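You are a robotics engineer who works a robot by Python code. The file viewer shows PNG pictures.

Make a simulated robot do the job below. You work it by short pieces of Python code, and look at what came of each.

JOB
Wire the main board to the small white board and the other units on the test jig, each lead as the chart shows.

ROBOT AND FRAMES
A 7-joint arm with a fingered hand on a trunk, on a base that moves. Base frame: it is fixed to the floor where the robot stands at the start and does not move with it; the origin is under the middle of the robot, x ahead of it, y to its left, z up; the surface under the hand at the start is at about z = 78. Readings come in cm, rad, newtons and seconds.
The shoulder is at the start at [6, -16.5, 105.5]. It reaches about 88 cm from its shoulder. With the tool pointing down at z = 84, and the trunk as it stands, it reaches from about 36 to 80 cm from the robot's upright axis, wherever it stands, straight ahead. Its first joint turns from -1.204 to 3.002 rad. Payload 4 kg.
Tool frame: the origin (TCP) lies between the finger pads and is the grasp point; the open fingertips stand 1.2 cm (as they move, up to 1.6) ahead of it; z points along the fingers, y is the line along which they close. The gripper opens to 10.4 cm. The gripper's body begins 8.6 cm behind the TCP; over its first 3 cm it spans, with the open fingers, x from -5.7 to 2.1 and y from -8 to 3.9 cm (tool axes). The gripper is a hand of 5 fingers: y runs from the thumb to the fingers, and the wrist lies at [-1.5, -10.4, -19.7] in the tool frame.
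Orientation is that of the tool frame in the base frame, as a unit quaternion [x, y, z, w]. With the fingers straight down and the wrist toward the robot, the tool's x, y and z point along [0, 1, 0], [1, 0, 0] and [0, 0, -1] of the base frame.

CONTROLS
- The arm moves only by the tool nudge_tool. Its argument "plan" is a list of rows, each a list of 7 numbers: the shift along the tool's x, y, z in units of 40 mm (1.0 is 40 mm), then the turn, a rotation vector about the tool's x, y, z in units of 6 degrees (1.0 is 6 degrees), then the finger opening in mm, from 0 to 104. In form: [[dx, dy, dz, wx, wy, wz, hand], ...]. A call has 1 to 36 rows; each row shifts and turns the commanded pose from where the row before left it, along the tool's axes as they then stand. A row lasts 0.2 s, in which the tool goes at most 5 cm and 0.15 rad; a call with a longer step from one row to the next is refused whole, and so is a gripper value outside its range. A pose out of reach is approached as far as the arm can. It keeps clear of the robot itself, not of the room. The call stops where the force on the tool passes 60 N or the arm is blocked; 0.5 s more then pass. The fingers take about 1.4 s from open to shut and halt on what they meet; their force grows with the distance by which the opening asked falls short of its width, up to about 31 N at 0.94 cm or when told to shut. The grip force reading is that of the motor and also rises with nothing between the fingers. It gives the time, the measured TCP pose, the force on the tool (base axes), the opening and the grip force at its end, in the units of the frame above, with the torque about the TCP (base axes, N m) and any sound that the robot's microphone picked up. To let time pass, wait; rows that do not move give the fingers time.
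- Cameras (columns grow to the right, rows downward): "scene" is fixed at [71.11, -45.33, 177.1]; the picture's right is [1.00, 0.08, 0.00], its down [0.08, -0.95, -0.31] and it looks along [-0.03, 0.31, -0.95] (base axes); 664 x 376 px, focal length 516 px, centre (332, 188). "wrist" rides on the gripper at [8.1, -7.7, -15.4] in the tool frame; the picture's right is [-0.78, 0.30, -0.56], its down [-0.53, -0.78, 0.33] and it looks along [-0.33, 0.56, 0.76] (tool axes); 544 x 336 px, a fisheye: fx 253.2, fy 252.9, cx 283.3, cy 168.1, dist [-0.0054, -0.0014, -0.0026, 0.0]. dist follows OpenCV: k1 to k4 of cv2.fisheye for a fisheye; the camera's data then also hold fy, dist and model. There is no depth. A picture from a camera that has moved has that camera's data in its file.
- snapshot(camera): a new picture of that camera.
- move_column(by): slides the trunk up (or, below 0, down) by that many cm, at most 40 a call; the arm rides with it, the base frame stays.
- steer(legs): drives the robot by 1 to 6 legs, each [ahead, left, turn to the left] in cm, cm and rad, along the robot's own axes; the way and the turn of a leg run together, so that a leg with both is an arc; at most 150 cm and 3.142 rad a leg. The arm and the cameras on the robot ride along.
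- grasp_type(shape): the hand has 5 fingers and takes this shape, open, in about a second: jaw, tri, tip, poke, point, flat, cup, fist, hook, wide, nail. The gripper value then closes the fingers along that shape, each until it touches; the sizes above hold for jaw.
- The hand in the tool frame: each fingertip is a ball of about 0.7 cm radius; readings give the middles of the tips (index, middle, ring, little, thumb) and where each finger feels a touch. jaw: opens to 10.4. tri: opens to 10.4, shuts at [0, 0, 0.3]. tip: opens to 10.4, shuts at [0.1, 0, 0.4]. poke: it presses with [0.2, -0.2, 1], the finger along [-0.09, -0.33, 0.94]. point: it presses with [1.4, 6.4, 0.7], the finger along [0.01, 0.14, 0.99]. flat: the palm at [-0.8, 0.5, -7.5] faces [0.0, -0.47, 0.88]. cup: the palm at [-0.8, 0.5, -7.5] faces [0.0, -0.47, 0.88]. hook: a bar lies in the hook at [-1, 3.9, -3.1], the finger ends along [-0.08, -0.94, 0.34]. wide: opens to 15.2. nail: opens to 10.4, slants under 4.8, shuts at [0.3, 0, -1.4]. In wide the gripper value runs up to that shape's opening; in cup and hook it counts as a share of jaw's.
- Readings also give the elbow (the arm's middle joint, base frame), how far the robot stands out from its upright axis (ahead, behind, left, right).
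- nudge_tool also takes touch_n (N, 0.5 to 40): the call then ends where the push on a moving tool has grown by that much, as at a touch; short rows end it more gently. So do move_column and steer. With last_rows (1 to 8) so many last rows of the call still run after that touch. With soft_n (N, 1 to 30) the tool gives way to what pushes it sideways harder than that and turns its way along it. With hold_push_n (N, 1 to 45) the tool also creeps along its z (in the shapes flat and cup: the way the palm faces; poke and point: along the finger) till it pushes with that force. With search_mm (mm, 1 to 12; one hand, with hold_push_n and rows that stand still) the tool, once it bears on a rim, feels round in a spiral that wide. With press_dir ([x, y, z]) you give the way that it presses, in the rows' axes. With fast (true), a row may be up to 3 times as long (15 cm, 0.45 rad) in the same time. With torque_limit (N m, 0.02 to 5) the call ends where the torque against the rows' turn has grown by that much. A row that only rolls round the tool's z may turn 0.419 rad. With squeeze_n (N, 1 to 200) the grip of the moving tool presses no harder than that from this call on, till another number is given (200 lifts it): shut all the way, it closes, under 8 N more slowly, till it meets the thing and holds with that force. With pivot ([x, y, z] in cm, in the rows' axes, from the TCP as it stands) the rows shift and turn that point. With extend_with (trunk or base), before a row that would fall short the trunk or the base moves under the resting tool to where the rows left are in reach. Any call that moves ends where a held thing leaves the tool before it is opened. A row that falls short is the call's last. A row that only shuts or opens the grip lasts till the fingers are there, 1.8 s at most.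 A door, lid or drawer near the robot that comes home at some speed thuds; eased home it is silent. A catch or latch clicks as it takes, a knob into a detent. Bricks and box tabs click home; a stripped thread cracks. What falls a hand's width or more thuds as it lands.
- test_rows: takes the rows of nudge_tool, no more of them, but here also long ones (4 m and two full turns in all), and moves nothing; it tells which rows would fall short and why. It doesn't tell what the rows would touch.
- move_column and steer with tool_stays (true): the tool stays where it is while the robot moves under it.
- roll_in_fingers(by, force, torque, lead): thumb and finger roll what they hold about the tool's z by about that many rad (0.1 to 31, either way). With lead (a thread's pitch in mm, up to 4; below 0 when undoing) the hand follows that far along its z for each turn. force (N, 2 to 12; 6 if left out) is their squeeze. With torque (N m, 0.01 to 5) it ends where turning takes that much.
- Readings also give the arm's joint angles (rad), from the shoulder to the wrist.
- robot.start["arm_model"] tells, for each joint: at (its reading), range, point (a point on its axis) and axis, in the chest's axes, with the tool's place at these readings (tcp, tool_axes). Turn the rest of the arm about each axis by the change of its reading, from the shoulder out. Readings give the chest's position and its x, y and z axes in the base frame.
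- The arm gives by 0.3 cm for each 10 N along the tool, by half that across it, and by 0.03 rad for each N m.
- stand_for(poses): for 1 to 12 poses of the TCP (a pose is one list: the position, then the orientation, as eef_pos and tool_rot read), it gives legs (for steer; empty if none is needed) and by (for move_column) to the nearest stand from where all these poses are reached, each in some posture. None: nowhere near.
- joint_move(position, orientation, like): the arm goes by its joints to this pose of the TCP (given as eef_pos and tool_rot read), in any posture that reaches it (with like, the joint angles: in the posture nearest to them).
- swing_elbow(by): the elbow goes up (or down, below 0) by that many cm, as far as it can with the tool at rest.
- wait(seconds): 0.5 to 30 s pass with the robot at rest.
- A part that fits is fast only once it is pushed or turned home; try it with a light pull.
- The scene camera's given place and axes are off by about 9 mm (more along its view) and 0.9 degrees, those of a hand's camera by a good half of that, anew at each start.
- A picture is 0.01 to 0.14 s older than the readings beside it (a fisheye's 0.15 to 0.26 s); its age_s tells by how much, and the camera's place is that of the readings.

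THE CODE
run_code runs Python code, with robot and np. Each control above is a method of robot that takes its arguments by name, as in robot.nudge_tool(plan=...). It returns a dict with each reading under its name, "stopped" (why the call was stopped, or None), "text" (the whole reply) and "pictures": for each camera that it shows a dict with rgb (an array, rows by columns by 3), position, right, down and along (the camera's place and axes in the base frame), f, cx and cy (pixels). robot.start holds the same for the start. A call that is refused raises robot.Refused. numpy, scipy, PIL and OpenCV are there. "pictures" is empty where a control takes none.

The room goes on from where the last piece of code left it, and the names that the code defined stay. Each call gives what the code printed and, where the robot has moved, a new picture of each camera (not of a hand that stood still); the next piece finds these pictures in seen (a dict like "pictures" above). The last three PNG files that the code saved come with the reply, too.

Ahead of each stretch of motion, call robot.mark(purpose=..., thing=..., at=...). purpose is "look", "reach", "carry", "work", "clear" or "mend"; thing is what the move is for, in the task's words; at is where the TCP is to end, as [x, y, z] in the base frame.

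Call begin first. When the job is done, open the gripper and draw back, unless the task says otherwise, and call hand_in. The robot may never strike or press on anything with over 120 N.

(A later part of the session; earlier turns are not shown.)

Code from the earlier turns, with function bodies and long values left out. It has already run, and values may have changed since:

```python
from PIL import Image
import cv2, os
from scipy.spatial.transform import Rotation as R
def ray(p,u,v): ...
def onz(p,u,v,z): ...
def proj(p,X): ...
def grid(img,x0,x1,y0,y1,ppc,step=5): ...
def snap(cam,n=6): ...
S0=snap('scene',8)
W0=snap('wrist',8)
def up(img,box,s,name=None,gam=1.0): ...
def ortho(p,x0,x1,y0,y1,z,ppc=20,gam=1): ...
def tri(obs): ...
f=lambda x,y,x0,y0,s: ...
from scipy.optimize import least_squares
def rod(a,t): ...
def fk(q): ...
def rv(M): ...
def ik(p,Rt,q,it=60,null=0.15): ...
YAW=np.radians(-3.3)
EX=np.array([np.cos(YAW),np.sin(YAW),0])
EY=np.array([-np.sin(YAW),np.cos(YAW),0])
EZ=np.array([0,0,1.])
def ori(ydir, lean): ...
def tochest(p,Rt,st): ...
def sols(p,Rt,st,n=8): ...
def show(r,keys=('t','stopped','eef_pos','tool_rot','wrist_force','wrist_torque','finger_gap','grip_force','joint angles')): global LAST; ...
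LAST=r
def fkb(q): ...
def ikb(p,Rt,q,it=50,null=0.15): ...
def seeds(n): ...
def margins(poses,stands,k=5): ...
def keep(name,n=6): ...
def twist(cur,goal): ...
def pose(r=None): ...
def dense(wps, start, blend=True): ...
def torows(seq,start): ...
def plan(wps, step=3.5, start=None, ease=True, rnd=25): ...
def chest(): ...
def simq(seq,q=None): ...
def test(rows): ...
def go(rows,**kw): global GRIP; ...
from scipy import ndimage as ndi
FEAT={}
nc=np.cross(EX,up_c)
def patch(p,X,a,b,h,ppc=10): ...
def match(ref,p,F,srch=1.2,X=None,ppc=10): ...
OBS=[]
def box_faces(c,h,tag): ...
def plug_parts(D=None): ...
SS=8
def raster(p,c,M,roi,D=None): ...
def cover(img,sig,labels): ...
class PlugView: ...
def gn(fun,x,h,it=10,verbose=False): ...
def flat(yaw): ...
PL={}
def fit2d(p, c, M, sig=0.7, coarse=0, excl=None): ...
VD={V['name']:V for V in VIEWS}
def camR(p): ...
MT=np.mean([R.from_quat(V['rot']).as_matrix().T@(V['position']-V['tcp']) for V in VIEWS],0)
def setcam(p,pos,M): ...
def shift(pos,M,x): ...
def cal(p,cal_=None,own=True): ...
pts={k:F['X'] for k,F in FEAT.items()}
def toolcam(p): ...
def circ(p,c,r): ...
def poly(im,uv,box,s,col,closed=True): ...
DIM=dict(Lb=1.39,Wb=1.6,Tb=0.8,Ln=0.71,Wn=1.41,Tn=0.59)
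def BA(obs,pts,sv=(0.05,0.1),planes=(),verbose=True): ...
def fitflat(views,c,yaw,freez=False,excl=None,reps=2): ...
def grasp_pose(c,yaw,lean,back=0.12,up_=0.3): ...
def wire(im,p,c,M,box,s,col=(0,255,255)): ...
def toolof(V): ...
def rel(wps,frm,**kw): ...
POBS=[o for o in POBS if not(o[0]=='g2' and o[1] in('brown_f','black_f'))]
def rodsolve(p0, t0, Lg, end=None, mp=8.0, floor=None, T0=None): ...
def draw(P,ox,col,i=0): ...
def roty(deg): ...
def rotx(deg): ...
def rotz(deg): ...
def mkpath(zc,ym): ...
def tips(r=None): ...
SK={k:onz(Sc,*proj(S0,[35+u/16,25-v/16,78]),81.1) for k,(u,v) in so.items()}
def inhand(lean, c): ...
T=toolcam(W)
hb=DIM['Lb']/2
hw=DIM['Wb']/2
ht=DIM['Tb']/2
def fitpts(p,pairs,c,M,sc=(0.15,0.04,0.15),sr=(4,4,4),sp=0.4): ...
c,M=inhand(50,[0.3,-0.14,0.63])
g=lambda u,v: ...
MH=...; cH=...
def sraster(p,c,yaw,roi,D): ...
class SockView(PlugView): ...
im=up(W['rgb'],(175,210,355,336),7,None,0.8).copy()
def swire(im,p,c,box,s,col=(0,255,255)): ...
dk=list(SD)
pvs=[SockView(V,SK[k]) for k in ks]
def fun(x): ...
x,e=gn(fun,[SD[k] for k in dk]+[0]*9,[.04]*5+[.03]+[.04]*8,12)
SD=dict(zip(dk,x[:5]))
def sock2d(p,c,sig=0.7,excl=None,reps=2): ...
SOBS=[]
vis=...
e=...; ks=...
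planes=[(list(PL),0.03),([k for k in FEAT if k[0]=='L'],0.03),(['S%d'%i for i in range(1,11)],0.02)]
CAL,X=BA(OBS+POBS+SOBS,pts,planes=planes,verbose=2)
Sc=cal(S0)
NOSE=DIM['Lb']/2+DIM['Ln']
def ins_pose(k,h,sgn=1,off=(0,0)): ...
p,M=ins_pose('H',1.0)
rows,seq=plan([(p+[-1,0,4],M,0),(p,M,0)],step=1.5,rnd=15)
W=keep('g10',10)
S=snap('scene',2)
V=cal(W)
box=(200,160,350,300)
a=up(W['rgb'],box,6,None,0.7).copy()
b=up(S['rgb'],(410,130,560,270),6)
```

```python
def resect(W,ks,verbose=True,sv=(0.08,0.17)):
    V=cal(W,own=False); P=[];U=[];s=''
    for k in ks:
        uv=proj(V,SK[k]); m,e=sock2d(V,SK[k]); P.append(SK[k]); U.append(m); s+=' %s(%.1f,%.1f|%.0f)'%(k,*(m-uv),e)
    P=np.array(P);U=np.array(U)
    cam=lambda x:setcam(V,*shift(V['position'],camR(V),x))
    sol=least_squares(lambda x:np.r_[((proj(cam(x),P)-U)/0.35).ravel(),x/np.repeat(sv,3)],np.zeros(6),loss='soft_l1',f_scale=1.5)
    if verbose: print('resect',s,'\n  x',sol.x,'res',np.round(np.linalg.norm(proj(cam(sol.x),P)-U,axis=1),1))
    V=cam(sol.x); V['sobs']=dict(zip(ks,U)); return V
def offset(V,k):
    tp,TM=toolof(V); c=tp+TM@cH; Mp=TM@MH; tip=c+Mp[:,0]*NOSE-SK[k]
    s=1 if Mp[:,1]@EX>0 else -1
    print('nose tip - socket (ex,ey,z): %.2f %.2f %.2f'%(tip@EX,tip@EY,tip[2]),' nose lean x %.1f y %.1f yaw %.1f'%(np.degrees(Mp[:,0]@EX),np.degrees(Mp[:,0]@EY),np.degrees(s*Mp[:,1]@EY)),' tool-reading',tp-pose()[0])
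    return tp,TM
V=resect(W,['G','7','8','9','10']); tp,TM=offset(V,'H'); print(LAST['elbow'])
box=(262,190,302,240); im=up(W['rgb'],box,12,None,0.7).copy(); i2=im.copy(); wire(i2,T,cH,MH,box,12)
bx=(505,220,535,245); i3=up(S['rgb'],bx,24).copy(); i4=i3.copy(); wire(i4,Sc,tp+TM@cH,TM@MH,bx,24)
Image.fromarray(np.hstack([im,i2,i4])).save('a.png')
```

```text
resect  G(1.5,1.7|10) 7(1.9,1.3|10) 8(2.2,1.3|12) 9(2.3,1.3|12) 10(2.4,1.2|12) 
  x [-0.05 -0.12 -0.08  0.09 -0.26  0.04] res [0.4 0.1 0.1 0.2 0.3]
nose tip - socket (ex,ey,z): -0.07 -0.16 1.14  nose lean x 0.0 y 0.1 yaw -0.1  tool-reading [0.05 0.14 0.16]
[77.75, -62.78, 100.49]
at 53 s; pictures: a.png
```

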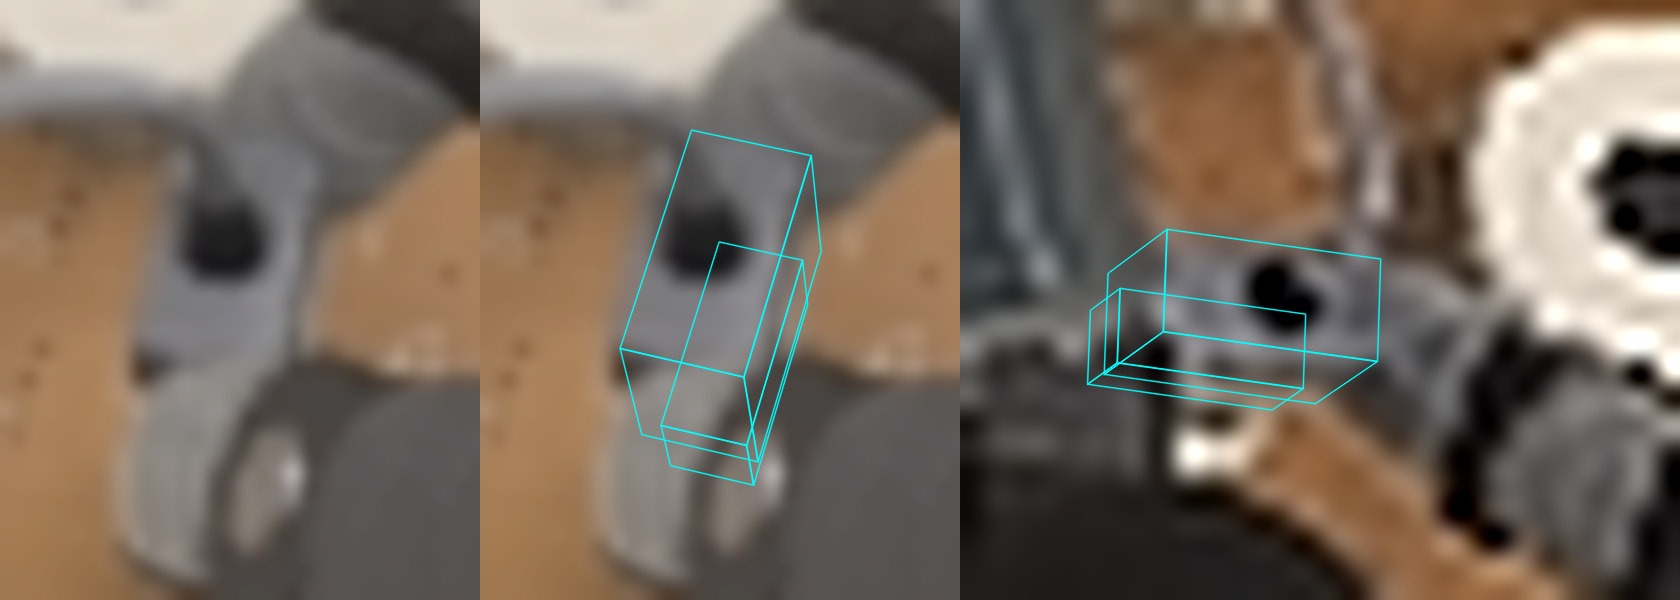

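```python
robot.mark(purpose='work',thing='grey plug into socket H',at=[101.7,-19.9,82.3])
p,M=ins_pose('H',0.4,off=(0,-0.03)); p2,_=ins_pose('H',-0.85,off=(0,-0.03))
rows=rel([(p,M,0)],(tp,TM),step=0.4,ease=False)+plan([(p2,M,0)],start=(p,M,0),step=0.16,ease=False)[0]
r=go(rows,touch_n=4); tips(); print(r['text'][-250:])
def look(name,k,ks,n=8):
    global W,V,tp,TM
    W=keep(name,n); VD[name]=W; V=resect(W,ks); tp,TM=offset(V,k)
    box=(255,185,310,245); im=up(W['rgb'],box,10,None,0.7).copy(); i2=im.copy(); wire(i2,T,cH,MH,box,10); swire(i2,V,SK[k],box,10,(255,0,0))
    S=snap('scene',2); u,v=proj(Sc,SK[k]).astype(int); bx=(u-14,v-18,u+16,v+12); i3=up(S['rgb'],bx,20).copy()
    Image.fromarray(np.hstack([im,i2,i3])).save('a.png')
look('g11','H',['G','7','8','9','10'])
```

```text
{'t': 55.6, 'stopped': "stopped in row 9: the force on the tool changed by as much as was asked; the commanded pose now lies on the row's line, as far along as the tool got", 'eef_pos': [101.8, -19.95, 82.8], 'tool_rot': [0.695, 0.636, 0.243, -0.232], 'wrist_force': [-0.4, 0.7, 1.5], 'wrist_torque': [0.02, 0.01, -0.01], 'finger_gap': 0.04, 'grip_force': 15.3, 'joint angles': [2.793, 2.478, -2.562, 1.501, 0.134, -0.829, 1.754]}
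tips [0.11, 0.9, 0.46] [0.1, -1.41, 0.39] touch [[0.09, 0.67, 0.51], None, None, None, [0.17, -0.88, 0.42]]
, 124.69]
chest axes: [[-0.1068, 0.9943, -0.0004], [-0.9943, -0.1068, 0.0038], [0.0038, 0.0008, 1.0]]
stopped in row 9: the force on the tool changed by as much as was asked; the commanded pose now lies on the row's line, as far along as the tool got
resect  G(1.3,-0.4|10) 7(1.8,0.2|10) 8(1.4,0.0|11) 9(1.1,-0.1|13) 10(1.1,-0.2|12) 
  x [-0.09  0.01  0.03 -0.03 -0.11  0.02] res [0.2 0.3 0.  0.1 0.2]
nose tip - socket (ex,ey,z): 0.04 -0.01 -0.27  nose lean x -0.1 y -0.2 yaw -0.1  tool-reading [-0.03  0.12 -0.03]
at 56 s; pictures: scene, wrist, a.png
```

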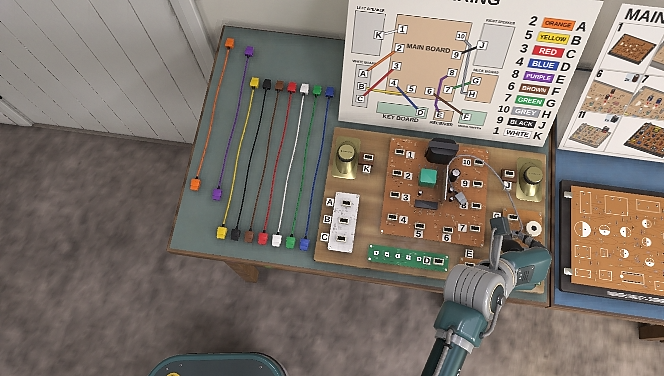

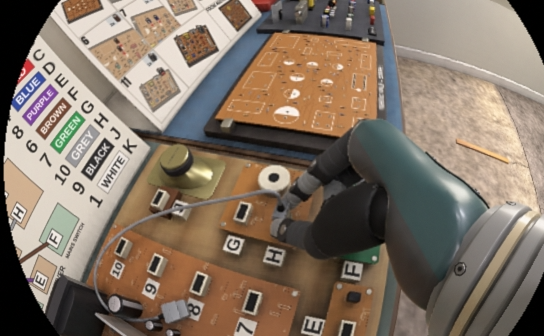

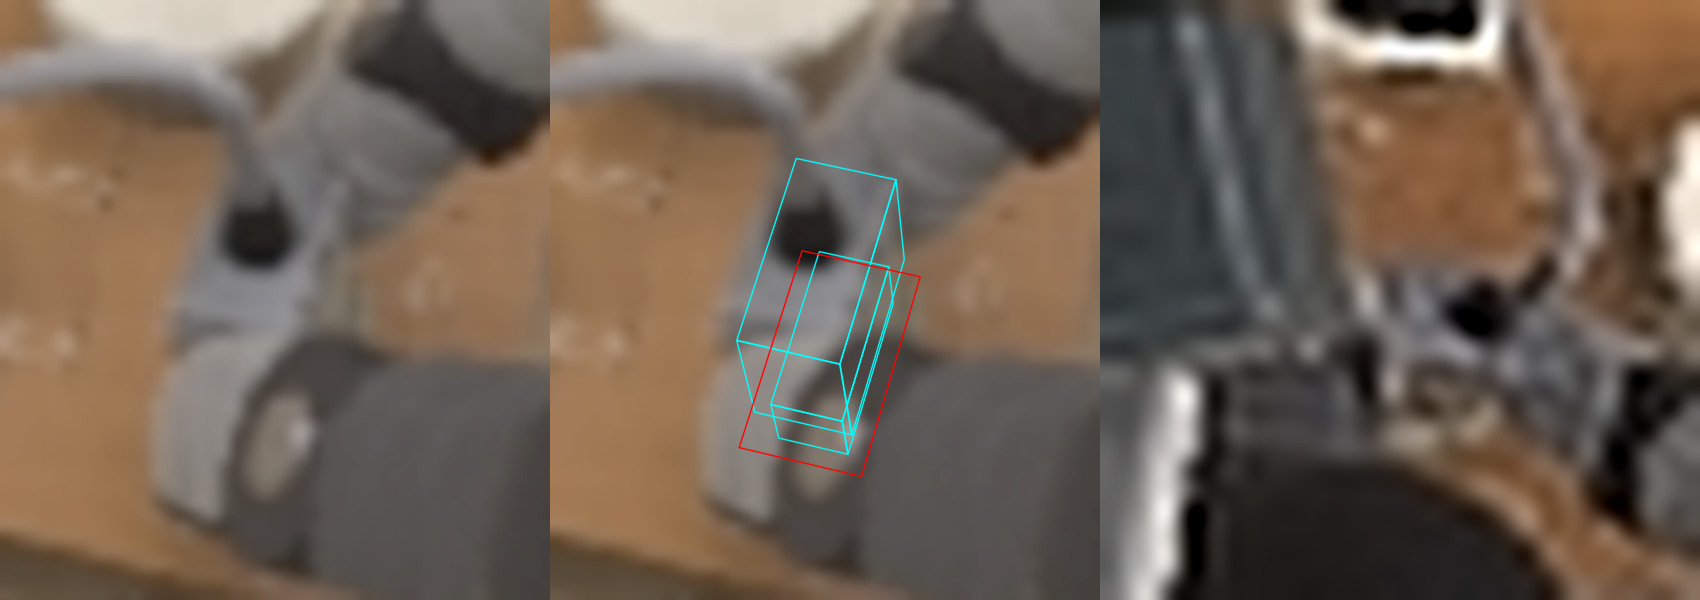

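```python
def down_t(): return [float(v) for v in pose()[1].T@(-EZ)]
r=go([[0,0,0,0,0,0,0]]*3,hold_push_n=12,press_dir=down_t(),search_mm=2); tips(); print(r['text'].split('chest axes')[1][80:])
look('g12','H',['G','7','8','9','10'])
```

```text
{'t': 59.7, 'stopped': 'stopped in row 3: it sank and bears again, or is held from two sides; the commanded pose is now the measured one', 'eef_pos': [101.67, -19.87, 82.12], 'tool_rot': [0.693, 0.634, 0.249, -0.238], 'wrist_force': [-0.3, -0.7, 3.7], 'wrist_torque': [0.01, 0.01, 0.0], 'finger_gap': 0.15, 'grip_force': 18.4, 'joint angles': [2.801, 2.494, -2.564, 1.482, 0.122, -0.798, 1.758]}
tips [0.11, 0.9, 0.46] [-0.11, -1.44, 0.35] touch [[0.09, 0.67, 0.5], None, None, None, [-0.08, -0.88, 0.36]]
]
heard: snap
stopped in row 3: it sank and bears again, or is held from two sides; the commanded pose is now the measured one
resect  G(0.3,0.1|13) 7(0.8,0.7|11) 8(0.5,0.4|12) 9(0.3,0.2|12) 10(0.3,-0.0|13) 
  x [-0.04 -0.01  0.04 -0.   -0.04 -0.02] res [0.3 0.3 0.1 0.1 0.2]
nose tip - socket (ex,ey,z): -0.04 0.03 -0.94  nose lean x -0.1 y 0.8 yaw -0.1  tool-reading [ 0.02  0.06 -0.02]
at 60 s; pictures: scene, wrist, a.png
```

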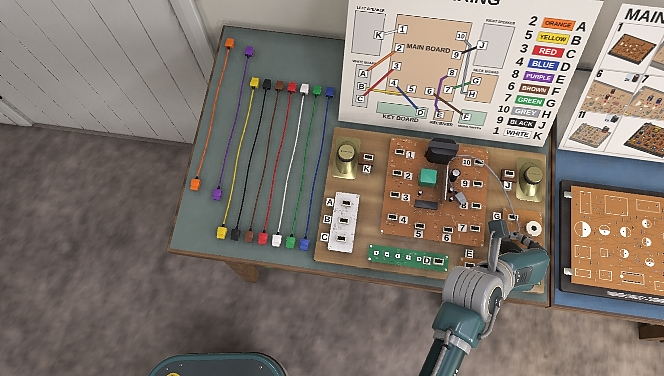

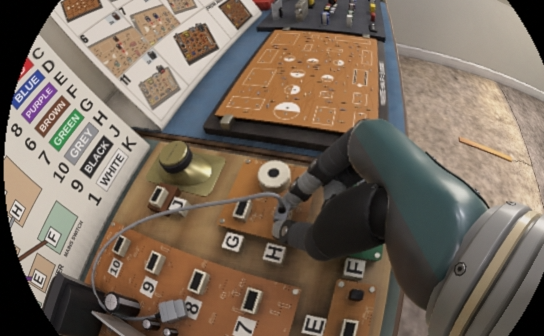

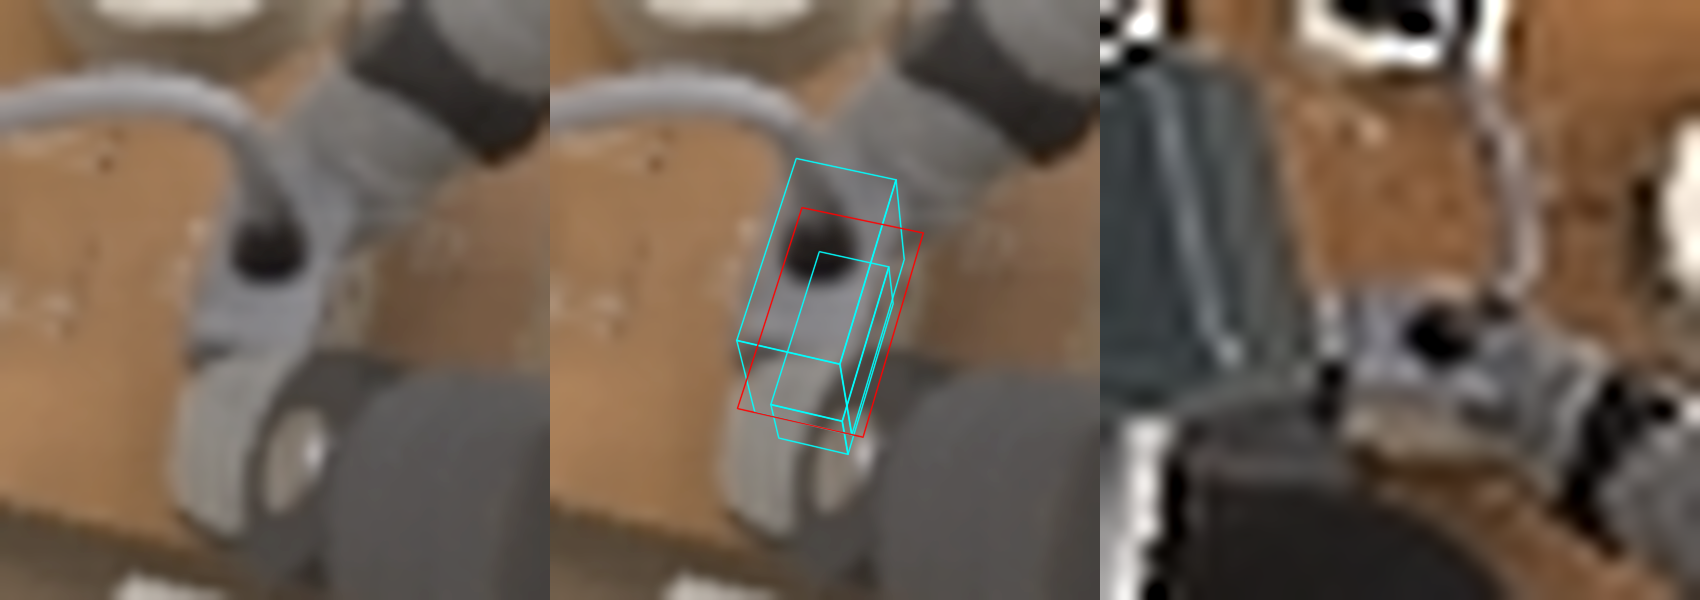

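```python
def pull(n=6.0,d=0.6):
    p0,M0=pose(); r=go(plan([(p0+EZ*d,M0,0)],step=0.15,ease=False)[0],touch_n=n); print('rose',round(pose()[0][2]-p0[2],2)); return r
r=pull(6)
W=keep('g13',8); VD['g13']=W; V=resect(W,['G','7','8','9','10']); S=snap('scene',3)
a=up(W['rgb'],(130,270,220,336),10,None,0.8); b=up(S['rgb'],(440,175,490,216),16)
Image.fromarray(np.hstack([a[:656],b])).save('a.png')
```

```text
{'t': 61.2, 'stopped': None, 'eef_pos': [101.58, -19.74, 82.5], 'tool_rot': [0.694, 0.633, 0.247, -0.238], 'wrist_force': [-0.7, 0.1, -5.3], 'wrist_torque': [-0.03, 0.03, -0.05], 'finger_gap': 0.09, 'grip_force': 18.0, 'joint angles': [2.8, 2.491, -2.562, 1.494, 0.127, -0.815, 1.756]}
rose 0.38
resect  G(0.2,0.8|14) 7(0.7,1.9|10) 8(-0.0,1.4|12) 9(-0.5,0.9|13) 10(-0.6,0.5|13) 
  x [-0.06 -0.02  0.16  0.06 -0.   -0.07] res [0.2 0.5 0.1 0.1 0.3]
at 61 s; pictures: scene, wrist, a.png
```

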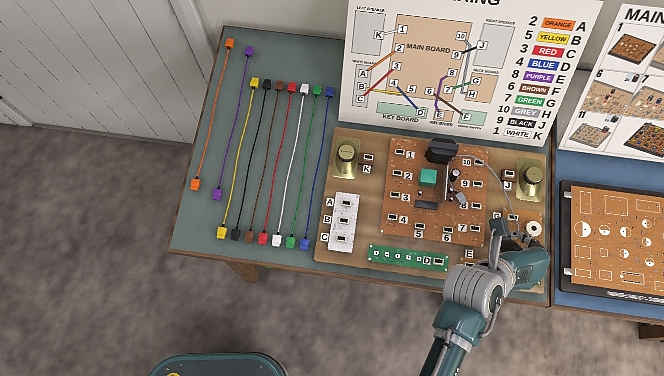

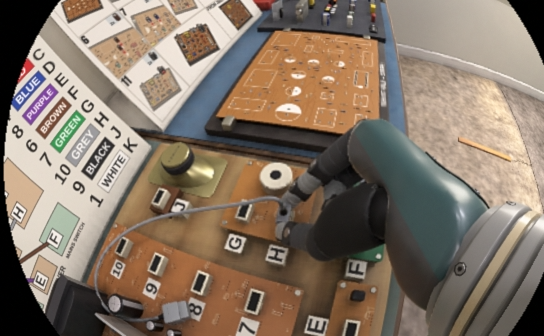

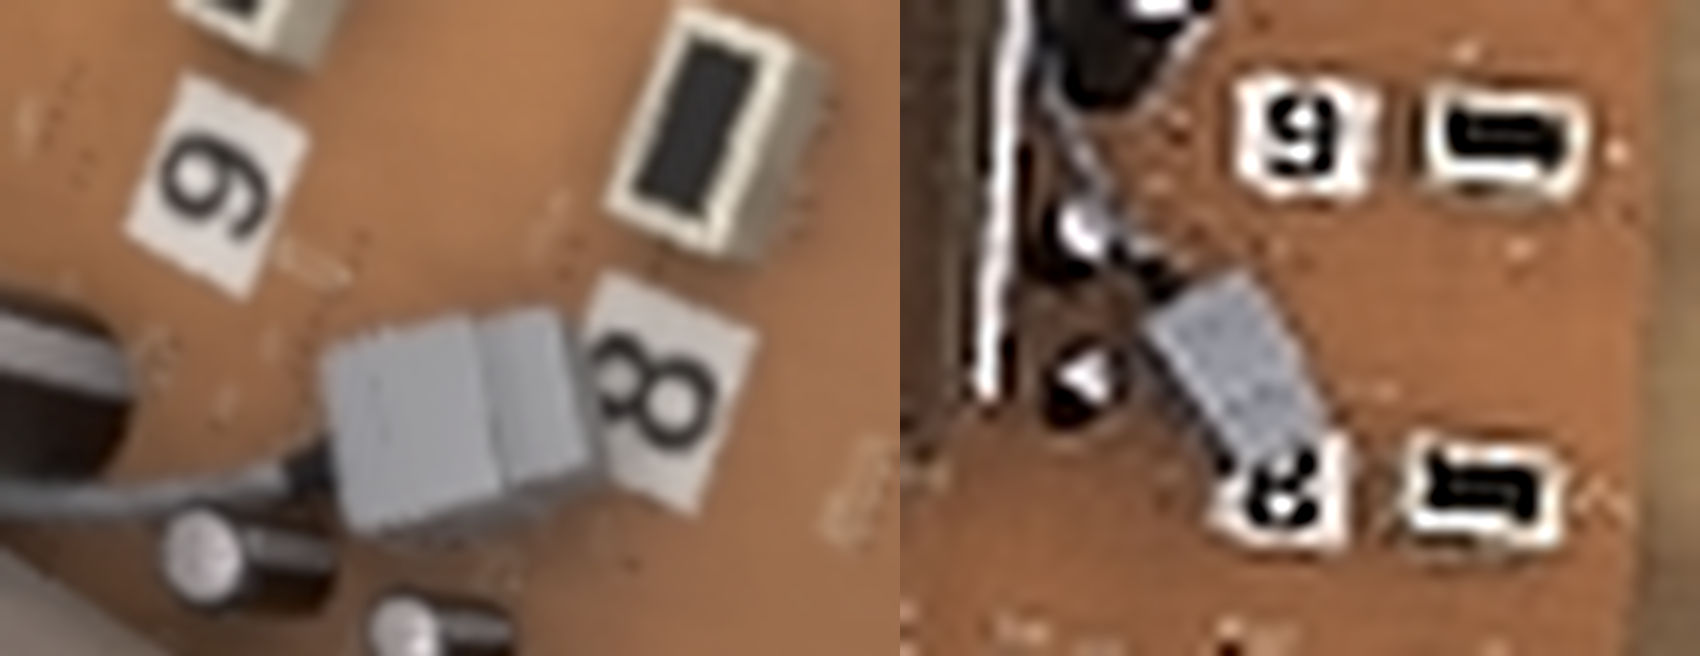

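```python
robot.mark(purpose='clear',thing='grey plug in H',at=[101.6,-22,85])
p0,M0=pose()
rows=plan([(p0-EZ*0.15,M0,24)],step=6,ease=False)[0]; rows+=plan([(p0-M0[:,2]*2.5+EZ*0.3,M0,26)],start=(p0-EZ*.15,M0,24),step=1.2)[0]
rows.insert(1,[0,0,0,0,0,0,24]); 
r=go(rows); tips()
W=keep('g14',8); VD['g14']=W; V=resect(W,['G','7','8','9','10']); S=snap('scene',3); Sv=cal(S)
def plugM(az,pitch=0,roll=0):
    # az: nose azimuth; pitch>0 nose down; roll about the nose
    return rod(EZ,np.radians(az))@rod(np.array([0,1.,0]),np.radians(pitch))@rod(np.array([1.,0,0]),np.radians(roll))
def angs(M):
    n=M[:,0]; az=np.degrees(np.arctan2(n[1],n[0])); pi=np.degrees(np.arcsin(-n[2])); B=plugM(az,pi).T@M
    return np.round([az,pi,np.degrees(np.arctan2(B[2,1],B[1,1]))],1)
def fit6(views,c,M,excl=None,reps=3,pads=(4,3,2)):
    c=np.array(c,float)
    for rep in range(reps):
        pvs=[PlugView(V,c,M,0.7 if V.get('model') else 0.5,pad=pads[min(rep,len(pads)-1)],excl=(excl[i] if excl else None)) for i,V in enumerate(views)]
        un=lambda x:(c+x[:3],M@R.from_rotvec(x[3:]).as_matrix())
        x,e=gn(lambda x:np.concatenate([pv.res(*un(x))*(1 if pv.p.get('model') else 0.6) for pv in pvs]),[0]*6,[.05,.05,.05,.05,.05,.05],8); c,M=un(x)
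    return c,M,e
def showfit(views,c,M,name='a.png',hw=2.4,size=480,extra=()):
    tl=[]
    for V in views:
        u,v=proj(V,c); h=int(hw*V['f']/np.linalg.norm(c-V['position']))+1; box=(max(0,int(u)-h),max(0,int(v)-h),int(u)+h,int(v)+h); s=size/(2*h)
        im=up(V['rgb'],box,s,None,0.75).copy(); wire(im,V,c,M,box,s); o=np.zeros((size,size,3),np.uint8); o[:im.shape[0],:im.shape[1]]=im[:size,:size]; tl.append(o)
    Image.fromarray(np.hstack(tl+list(extra))).save(name)
V13=resect(VD['g13'],['G','7','8','9','10'],False)
c,res=tri([(V13,*f(410,425,130,270,10)),(Sv,*f(1220-900,355,440,175,16))]); print(c,res)
c,M,e=fit6([V,Sv],c-[0,0,.35],plugM(-55,10,0)); print(c,angs(M),e); showfit([V,Sv],c,M)
```

```text
{'t': 63.1, 'stopped': None, 'eef_pos': [101.52, -21.44, 84.94], 'tool_rot': [0.693, 0.634, 0.247, -0.238], 'wrist_force': [0.3, -0.1, 1.1], 'wrist_torque': [0.02, 0.01, 0.01], 'finger_gap': 2.46, 'grip_force': 0.2, 'joint angles': [2.641, 2.4, -2.555, 1.59, 0.183, -0.841, 1.887]}
tips [0.05, 2.01, 0.46] [-0.04, -2.11, 0.31] touch None
resect  G(-0.3,0.9|14) 7(0.3,1.7|9) 8(-0.3,1.4|11) 9(-0.7,1.1|12) 10(-0.8,0.8|14) 
  x [-0.04 -0.03  0.14  0.08  0.06 -0.01] res [0.2 0.5 0.1 0.1 0.3]
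[ 91.74 -12.55  81.34] [array([0.5, 0.6]), array([ 0.2, -0.3])]
[ 91.68 -12.45  80.88] [-54.5   5.6 -12.6] 10.082687542623194
at 63 s; pictures: scene, wrist, a.png
```

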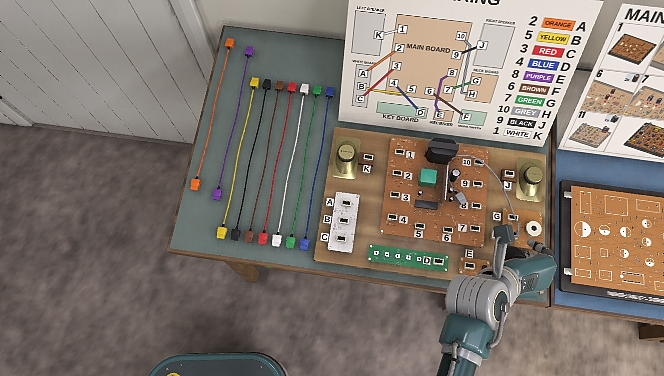

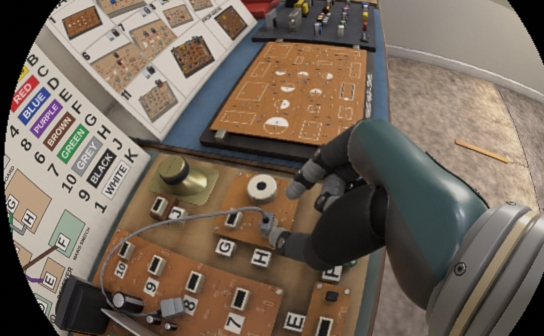

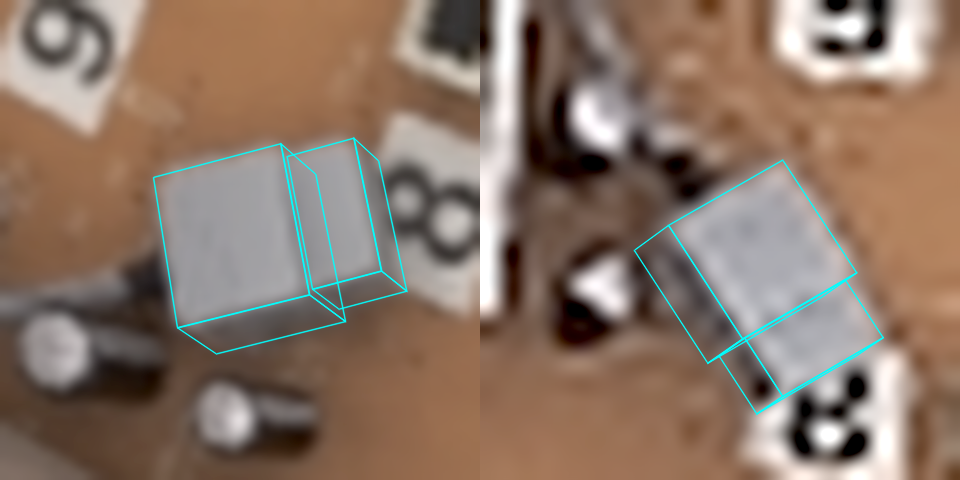

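```python
PG=(c.copy(),M.copy())
V9=cal(VD['g9']); V7=cal(VD['g7']); S1=cal(S0)
g9=lambda u,v:f(u,v,175,210,7); sb=lambda u,v:f(u,v,420,120,8)
comp={'capS1':[(V9,*g9(415,645)),(S1,*sb(252,628)),(V13,*f(405,632,130,270,10))],
'capS2':[(V9,*g9(322,619)),(S1,*sb(251,553)),(V13,*f(202,553,130,270,10))],
'capB':[(V9,*g9(167,527)),(S1,*sb(287,420))],
'hs_front':[(V9,*g9(413,722)),(S1,*sb(203,638))],
'green':[(V9,*g9(125,795)),(S1,*f(950,447,310,120,8))],
'fly':[(cal(W0),*f(803,377,0,0,3)),(S1,*sb(190,205))],
'spkR':[(V7,*proj(cal(VD['g7'],own=False),[64+1283/30,2-268/30,80.8])),(S1,*sb(917,433))],
'neck':[(cal(VD['g10']),*f(443,150,200,160,6)),(S1,*sb(912,866))]}
for k,o in comp.items():
    X_,res=tri(o); print(k,np.round(X_,2),np.abs(res).max())
print(onz(S1,*sb(221,360),tri(comp['hs_front'])[0][2]))
print(LAST['joint angles'],LAST['elbow'])
```

```text
capS1 [ 90.13 -13.02  81.37] 0.5
capS2 [ 90.04 -11.24  81.59] 0.5
capB [90.78 -7.78 81.69] 0.1
hs_front [ 88.58 -13.96  83.14] 0.0
green [85.52 -9.07 82.07] 0.2
fly [87.76 -3.85 85.41] 0.7
spkR [105.82  -7.03  81.93] 0.5
neck [105.79 -17.47  80.61] 1.0
[88.89 -6.93 83.14]
[2.641, 2.4, -2.555, 1.59, 0.183, -0.841, 1.887] [78.79, -64.58, 102.61]
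at 63 s; pictures: none, as the robot has not moved
```

```python
TIPC=np.array([0.03,-0.08,0.40])
def grasp6(c,M,lean,along=-0.12,up_=0.22,case=1):
    # lean is taken relative to the plug; case 1: index side over the cable
    Mi=inhand(lean,[0,0,0])[1]
    if case==2: Mi=rod(np.array([0,0,1.]),np.pi)@Mi
    T_=M@Mi.T
    return c+M[:,0]*along+M[:,2]*up_-T_@TIPC,T_
print(inhand(0,[0,0,0])[1])
Mg=plugM(-54.5,5.6,-6); p,M=grasp6(PG[0],Mg,0,along=0.55,up_=0.15); print(p,M)
p0,M0=pose()
robot.mark(purpose='reach',thing='grey lead, second plug',at=[float(v) for v in p])
rows,seq=plan([(p0+[-1,-1.5,2.5],M0,24),(p+[1,-1,5],M,21),(p+[0,0,2.3],M,20)],step=2.5,rnd=20); test(rows)
o=simq(seq); print([round(float(x[2]),1) if x[1]<.5 else -1 for x in o],o[-1][0])
st=(*LAST['chest position'][:2],LAST['robot x, y, heading'][2],LAST['chest position'][2])
for nm,(pp,MM) in dict(pin=(p,M),lane=((91,-16.3,81.3),ori(EY,50)),s10=ins_pose('10',0)).items(): print(nm,[(q,round(m,2)) for q,m in sols(pp,MM,st,10)[:2]])
```

```text
[[-1.  0.  0.]
 [ 0.  1.  0.]
 [ 0.  0. -1.]]
[ 92.15 -12.88  81.36] [[-0.58  0.8  -0.14]
 [ 0.81  0.59  0.02]
 [ 0.1  -0.1  -0.99]]
TEST 17 would fall short: row 11, 12, 13, 14, 15, 16, 17 (row 11: joint 1, 3 at its end (1 is at the shoulder); short by 0.6 cm and 0.035 rad; another posture of the arm reaches the last pose; with extend_with the robot looks for a place from which the rows are in reach)
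fingertips at the last pose, as now bent (base frame): [[93.8, -11.6, 82.9], [93.1, -13.7, 88.2], [93.9, -15.3, 88.9], [94.5, -16.3, 89.4], [90.5, -14.0, 83.4]]
[0.0, 0.0, 0.0, 0.0, -1, -1, -1, -1, -1, 0.1, 0.3, 0.4, 0.5, 0.5, 0.6, 0.6, 0.7] [ 1.27  1.42 -1.88  1.39  0.99 -0.7   1.49]
pin [(array([ 0.01,  1.05, -0.07,  1.34,  0.65, -1.02,  1.06]), np.float64(0.98)), (array([ 0.48,  1.35, -0.97,  1.34, -2.25,  0.77, -1.75]), np.float64(0.61))]
lane [(array([ 0.22,  1.27, -0.89,  1.63, -0.05, -1.08,  0.91]), np.float64(0.89)), (array([-0.19,  0.7 ,  0.11,  1.63, -0.25, -0.97,  0.16]), np.float64(0.89))]
s10 [(array([ 0.22,  0.48,  0.46,  1.25, -0.19, -0.9 ,  1.61]), np.float64(0.88)), (array([ 0.51,  0.16,  0.98,  1.25,  2.73,  0.77, -2.09]), np.float64(0.13))]
at 63 s; pictures: scene, wrist
```

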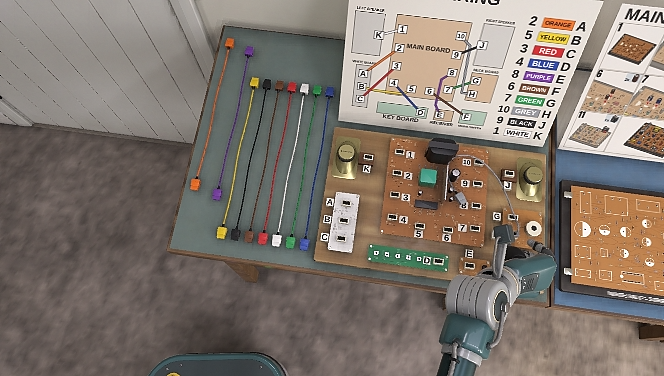

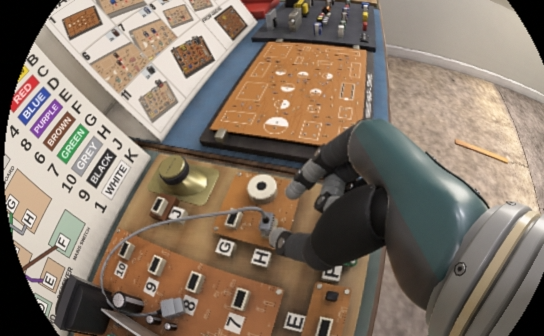

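```python
def jpath(q0,q1,n=13):
    c,C=chest(); out=[]
    for s in np.linspace(0,1,n):
        P,Mm,ps,_=fk(q0+(q1-q0)*s); Pw=C@P+c; Mw=C@Mm
        out.append(np.r_[Pw,Pw+Mw@MT,C@ps[5]+c,C@ps[3]+c])
    return np.array(out)
c_,C_=chest()
pa=p0+[-1,-2,6]; qa=simq(plan([(pa,M0,24)],step=2)[1])[-1][0]; print(qa)
for seed in ([0.0,1.05,-0.07,1.4,0.65,-1.1,1.06],[0.6,1.35,-0.8,1.4,0.85,-1.0,1.3],[1.1,1.4,-1.4,1.4,1.0,-1.0,1.4]):
    qb,e,m=ik(C_.T@(p+[0,-1,9]-c_),C_.T@M,np.array(seed),null=0); print(qb,e,m); J=jpath(qa,qb,7); print(np.round(J[:,[0,1,2,5,8,9,10,11]],0))
```

```text
[ 2.39  2.28 -2.43  1.77  0.29 -0.94  2.02]
[-0.15  1.21  0.13  1.53  0.79 -1.17  1.1 ] 2.4415843046098093e-14 0.8385508132369437
[[101. -23.  91. 108. 105.  82. -68. 108.]
 [110. -26. 103. 118. 116.  86. -68. 118.]
 [110. -21. 113. 125. 124.  88. -64. 125.]
 [104. -13. 115. 126. 126.  89. -57. 127.]
 [ 97.  -7. 109. 122. 124.  88. -52. 125.]
 [ 92.  -7. 100. 115. 118.  87. -50. 119.]
 [ 92. -14.  90. 107. 111.  86. -54. 113.]]
[ 0.45  1.54 -0.83  1.53  1.01 -0.89  1.35] 2.700037577351419e-14 0.9832588552018389
[[101. -23.  91. 108. 105.  82. -68. 108.]
 [107. -27.  97. 113. 111.  85. -69. 115.]
 [109. -26. 102. 117. 116.  87. -67. 122.]
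 [108. -22. 104. 119. 119.  88. -63. 126.]
 [104. -17. 103. 117. 119.  89. -58. 127.]
 [ 98. -14.  98. 113. 116.  88. -54. 126.]
 [ 92. -14.  90. 107. 111.  88. -51. 123.]]
[ 1.03  1.55 -1.44  1.53  1.02 -0.88  1.37] 2.8967860279106765e-14 0.9833251528425633
[[101. -23.  91. 108. 105.  82. -68. 108.]
 [105. -25.  94. 111. 109.  85. -68. 114.]
 [106. -25.  97. 113. 113.  87. -66. 119.]
 [106. -22.  99. 115. 115.  88. -63. 123.]
 [103. -19.  98. 114. 116.  89. -59. 125.]
 [ 98. -16.  95. 111. 114.  89. -55. 125.]
 [ 92. -14.  90. 107. 111.  88. -51. 123.]]
at 63 s; pictures: none, as the robot has not moved
```

```python
def quat(M): return [float(v) for v in R.from_matrix(M).as_quat()]
r=go(plan([(p0+[-0.5,-2,4.5],M0,21)],step=2)[0])
r=robot.joint_move(position=[float(v) for v in p+[0,-1,8]],orientation=quat(M),like=[0.15,1.35,-0.35,1.53,0.9,-1.05,1.25]); show(r)
r=go(plan([(p+[0,0,2.2],M,20)],step=2)[0]); tips(); print(r['elbow'])
W=keep('g15',8); VD['g15']=W; V=cal(W); box=(190,130,350,300); a=up(W['rgb'],box,5,None,0.7).copy()
for k in SK: swire(a,V,SK[k],box,5)
wire(a,V,*PG,box,5,(255,0,0)); Image.fromarray(a).save('a.png')
```

```text
{'t': 65.2, 'stopped': None, 'eef_pos': [101.06, -23.52, 89.23], 'tool_rot': [0.693, 0.634, 0.246, -0.239], 'wrist_force': [-0.3, 0.1, -0.2], 'wrist_torque': [0.01, -0.02, -0.04], 'finger_gap': 2.0, 'grip_force': 0.1, 'joint angles': [2.519, 2.396, -2.428, 1.74, 0.262, -0.929, 1.861]}
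{'t': 71.3, 'stopped': None, 'eef_pos': [92.24, -13.84, 89.23], 'tool_rot': [0.453, 0.889, -0.023, -0.067], 'wrist_force': [0.0, -0.1, 0.3], 'wrist_torque': [0.02, 0.03, -0.01], 'finger_gap': 2.0, 'grip_force': 0.2, 'joint angles': [0.407, 1.552, -0.824, 1.548, 0.993, -0.864, 1.384]}
{'t': 72.8, 'stopped': None, 'eef_pos': [92.08, -12.97, 83.68], 'tool_rot': [0.455, 0.888, -0.025, -0.068], 'wrist_force': [-0.2, -0.2, 0.3], 'wrist_torque': [0.03, 0.0, -0.01], 'finger_gap': 1.81, 'grip_force': 0.0, 'joint angles': [0.389, 1.415, -0.836, 1.426, 0.906, -0.824, 1.391]}
tips [0.04, 1.69, 0.46] [-0.07, -1.88, 0.36] touch None
[87.07, -49.34, 118.75]
at 73 s; pictures: scene, wrist, a.png
```

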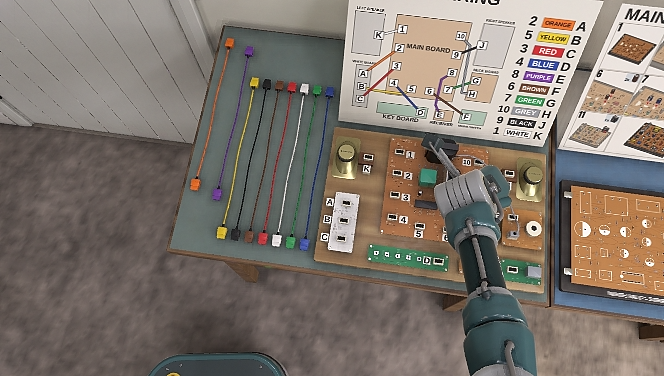

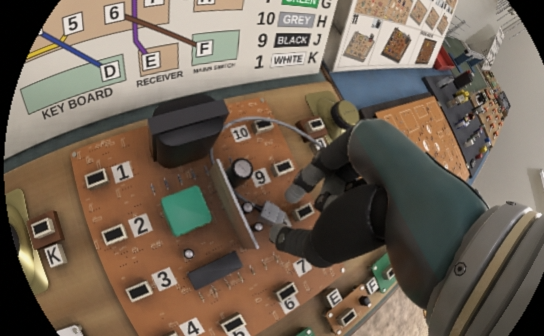

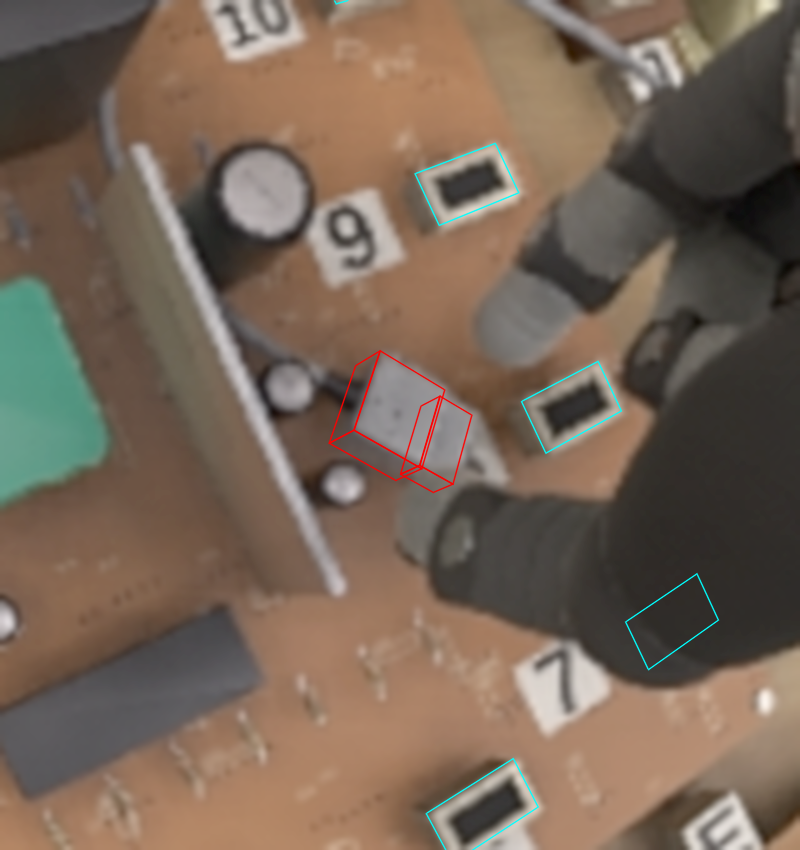

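```python
T=toolcam(W)
def onx(u,v,x):
    d=ray(T,u,v); o=T['position']; return o+d*(x-o[0])/d[0]
g2=lambda u,v:f(u,v,200,130,7)
for nm,uv,x in (('iDIP',g2(735,345),0.2),('iPIP',g2(850,205),0.4),('iMCP',g2(1060,50),0.7),('tIP',g2(575,775),0.75),('tMCP',g2(840,835),0.6),('mDIP',g2(850,505),-0.6),('mPIP',g2(960,350),-0.7)): print(nm,onx(*uv,x))
```

```text
iDIP [ 0.2   2.5  -1.16]
iPIP [ 0.4   3.55 -2.96]
iMCP [ 0.7   3.71 -6.24]
tIP [ 0.75 -3.   -1.7 ]
tMCP [ 0.6  -3.89 -5.5 ]
mDIP [-0.6   0.39 -2.89]
mPIP [-0.7   1.98 -3.93]
at 73 s; pictures: none, as the robot has not moved
```

```python
def hand(gap):
    d=(gap-23)/20.
    ch=[('idx',[([0.1,1.9+d,0.46],0.65),([0.2,2.5+0.7*d,-1.16],0.72),([0.4,3.5+0.3*d,-2.96],0.85),([0.9,3.2,-6.8],1.1)]),
        ('thb',[([0,-1.95+-d,0.35],0.68),([0.7,-3.0-0.7*d,-1.7],0.85),([0.6,-3.9-0.3*d,-5.5],1.3),([0.3,-4,-9.5],2.0)]),
        ('mid',[([-0.9,-0.4,-4.7],0.65),([-0.8,0.6,-3.0],0.72),([-0.8,2.6,-3.4],0.82),([-0.8,2.8,-7],1.0)]),
        ('rng',[([-2.5,-0.6,-5.6],0.65),([-2.6,0.4,-3.9],0.72),([-2.7,2.5,-4.1],0.8),([-2.8,2.5,-7.4],1.0)]),
        ('lit',[([-3.6,-0.8,-6.2],0.6),([-3.9,0,-4.7],0.65),([-4.3,1.8,-4.8],0.72),([-4.7,1.8,-7.8],1.0)]),
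        ('palm',[([-4.3,1,-9],1.5),([-4,-4,-12],1.8)]),('palm',[([0.8,1.5,-9],1.5),([0.5,-4,-12],1.9)]),
        ('wrist',[([-1.5,-5.5,-13.2],3.6),([-1.5,-7.1,-15.3],4.2),([-1.5,-10.4,-19.7],5.5)]),
        ('cam',[([-1.5,-7.5,-16],0.8),([8.3,-8.3,-16.2],0.8)]),('cam',[([8.4,-8.3,-16.2],2.2),([8.5,-8.4,-16.3],2.2)])]
    C=[];Rr=[];N=[]
    for nm,c in ch:
        for j,((a,ra),(b,rb)) in enumerate(zip(c[:-1],c[1:])):
            for s in np.linspace(0,1,5): C.append(np.array(a)*(1-s)+np.array(b)*s); Rr.append(ra*(1-s)+rb*s); N.append(nm+('tip' if j==0 and s<0.3 and nm in('idx','thb') else ''))
    return np.array(C),np.array(Rr),np.array(N)
ENV={'table':((73,-3),(36,27),78.15),'jig':((86.2,-14.3),(21.3,13.7),79.3),'main':((86.9,-11.5),(9.8,9.9),80.35),'whiteb':((69.9,-19),(2.3,5.8),80.35),'keyb':((82.3,-24.9),(7.5,1.8),80.35),
'Eb':((94.5,-25.6),(2.9,1.7),80.35),'Fb':((103,-25.8),(3.6,2),80.35),'Fsw':((105.3,-25.8),(1.2,1),81.6),'neckb':((103.3,-17.5),(3.5,3.7),80.35),'neck':((105.8,-17.5),(1.5,1.5),81.2),
'hs':((88.75,-10.4),(0.15,3.6),83.2),'capB':((90.8,-7.8),(.75,.75),82.2),'cap1':((90.13,-13.02),(.28,.28),81.4),'cap2':((90.04,-11.24),(.3,.3),81.6),'cap3':((84,-12.3),(.3,.3),81.5),
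'green':((85.5,-9.1),(1.6,1.6),82.2),'fly':((87.8,-3.9),(2.7,2),85.5),'ic':((85.2,-14.4),(2.2,.7),80.8),'spkR':((105.8,-7),(1.6,1.6),82.2),'spkL':((69.3,-5.2),(1.6,1.6),82.2),'coneR':((105.8,-7),(1.9,3.2),80.6),'coneL':((69.3,-5.2),(1.9,3.2),80.6),
'Jb':((101.3,-6.8),(1.5,1.1),80.35),'Kb':((73.7,-5.7),(1.5,1.1),80.35),'nextb':((135,-18),(24,11),81)}
for k in SK: ENV['S'+k]=(tuple(SK[k][:2]),(0.92,0.51),81.1)
PLUGGED={'H':'grey'}
CHP=pts['c1'].copy(); CHN=nc.copy()
def clear(p,M,gap=20,n=4,skip=()):
    C,Rr,N=hand(gap); Pw=p+C@M.T; out=[]
    E=dict(ENV); E.update({'P'+k:(tuple(SK[k][:2]),(0.8,0.4),82.6) for k in PLUGGED})
    for k,(c,h,top) in E.items():
        if k in skip: continue
        D=Pw-[c[0],c[1],top]; q=np.c_[np.abs(D@EX)-h[0],np.abs(D@EY)-h[1],D[:,2]]
        d=np.linalg.norm(np.maximum(q,0),axis=1)+np.minimum(q.max(1),0)-Rr
        if k in('table','jig','main'): d=np.where(np.char.endswith(N,'tip'),9,d)
        i=d.argmin(); out.append((round(float(d[i]),2),k,str(N[i])))
    d=np.where(Pw[:,0]+Rr>66.5,(Pw-CHP)@CHN-Rr,99); i=d.argmin(); out.append((round(float(d[i]),2),'chart',str(N[i])))
    return sorted(out)[:n]
print('pinch',clear(p,M,20))
for xy,az in (((91.4,-16.5),40),((91.6,-16.7),25),((92,-16.5),10),((92,-16.8),-20),((99,-11.5),0),((98.5,-11.5),-20),((105.8,-7),0),((105.8,-7),-30)):
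    z={99:79.7,98.5:79.7,105.8:82.6}.get(xy[0],80.75)
    print(xy,az,clear(*grasp6(np.array([*xy,z]),plugM(az),47),20))
print('ins10',clear(*ins_pose('10',-0.9),16))
```

```text
pinch [(-0.01, 'cap1', 'thbtip'), (0.14, 'hs', 'thb'), (0.47, 'main', 'idx'), (1.03, 'S9', 'idx')]
(91.4, -16.5) 40 [(0.35, 'main', 'thb'), (0.57, 'S6', 'thb'), (0.65, 'S7', 'thbtip'), (0.76, 'hs', 'idx')]
(91.6, -16.7) 25 [(0.08, 'hs', 'idx'), (0.14, 'S6', 'thb'), (0.35, 'main', 'thb'), (0.82, 'S7', 'thbtip')]
(92, -16.5) 10 [(-0.97, 'hs', 'idx'), (-0.12, 'S6', 'thb'), (0.35, 'main', 'thb'), (0.38, 'cap1', 'idx')]
(92, -16.8) -20 [(-0.4, 'S6', 'thbtip'), (-0.03, 'hs', 'idx'), (0.35, 'main', 'thb'), (0.45, 'cap1', 'idx')]
(99, -11.5) 0 [(-0.35, 'S8', 'thb'), (-0.24, 'main', 'thb'), (0.22, 'S9', 'idx'), (0.35, 'jig', 'thb')]
(98.5, -11.5) -20 [(-0.8, 'S8', 'thb'), (-0.68, 'main', 'thb'), (0.35, 'jig', 'thb'), (0.63, 'fly', 'palm')]
(105.8, -7) 0 [(-0.08, 'spkR', 'idxtip'), (1.48, 'coneR', 'idxtip'), (2.81, 'hs', 'cam'), (3.0, 'SJ', 'thb')]
(105.8, -7) -30 [(-0.11, 'spkR', 'idxtip'), (0.31, 'fly', 'cam'), (1.48, 'coneR', 'idxtip'), (1.99, 'SJ', 'thb')]
ins10 [(0.27, 'S10', 'thbtip'), (0.96, 'fly', 'thb'), (1.48, 'main', 'idx'), (1.57, 'capB', 'thb')]
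at 73 s; pictures: none, as the robot has not moved
```

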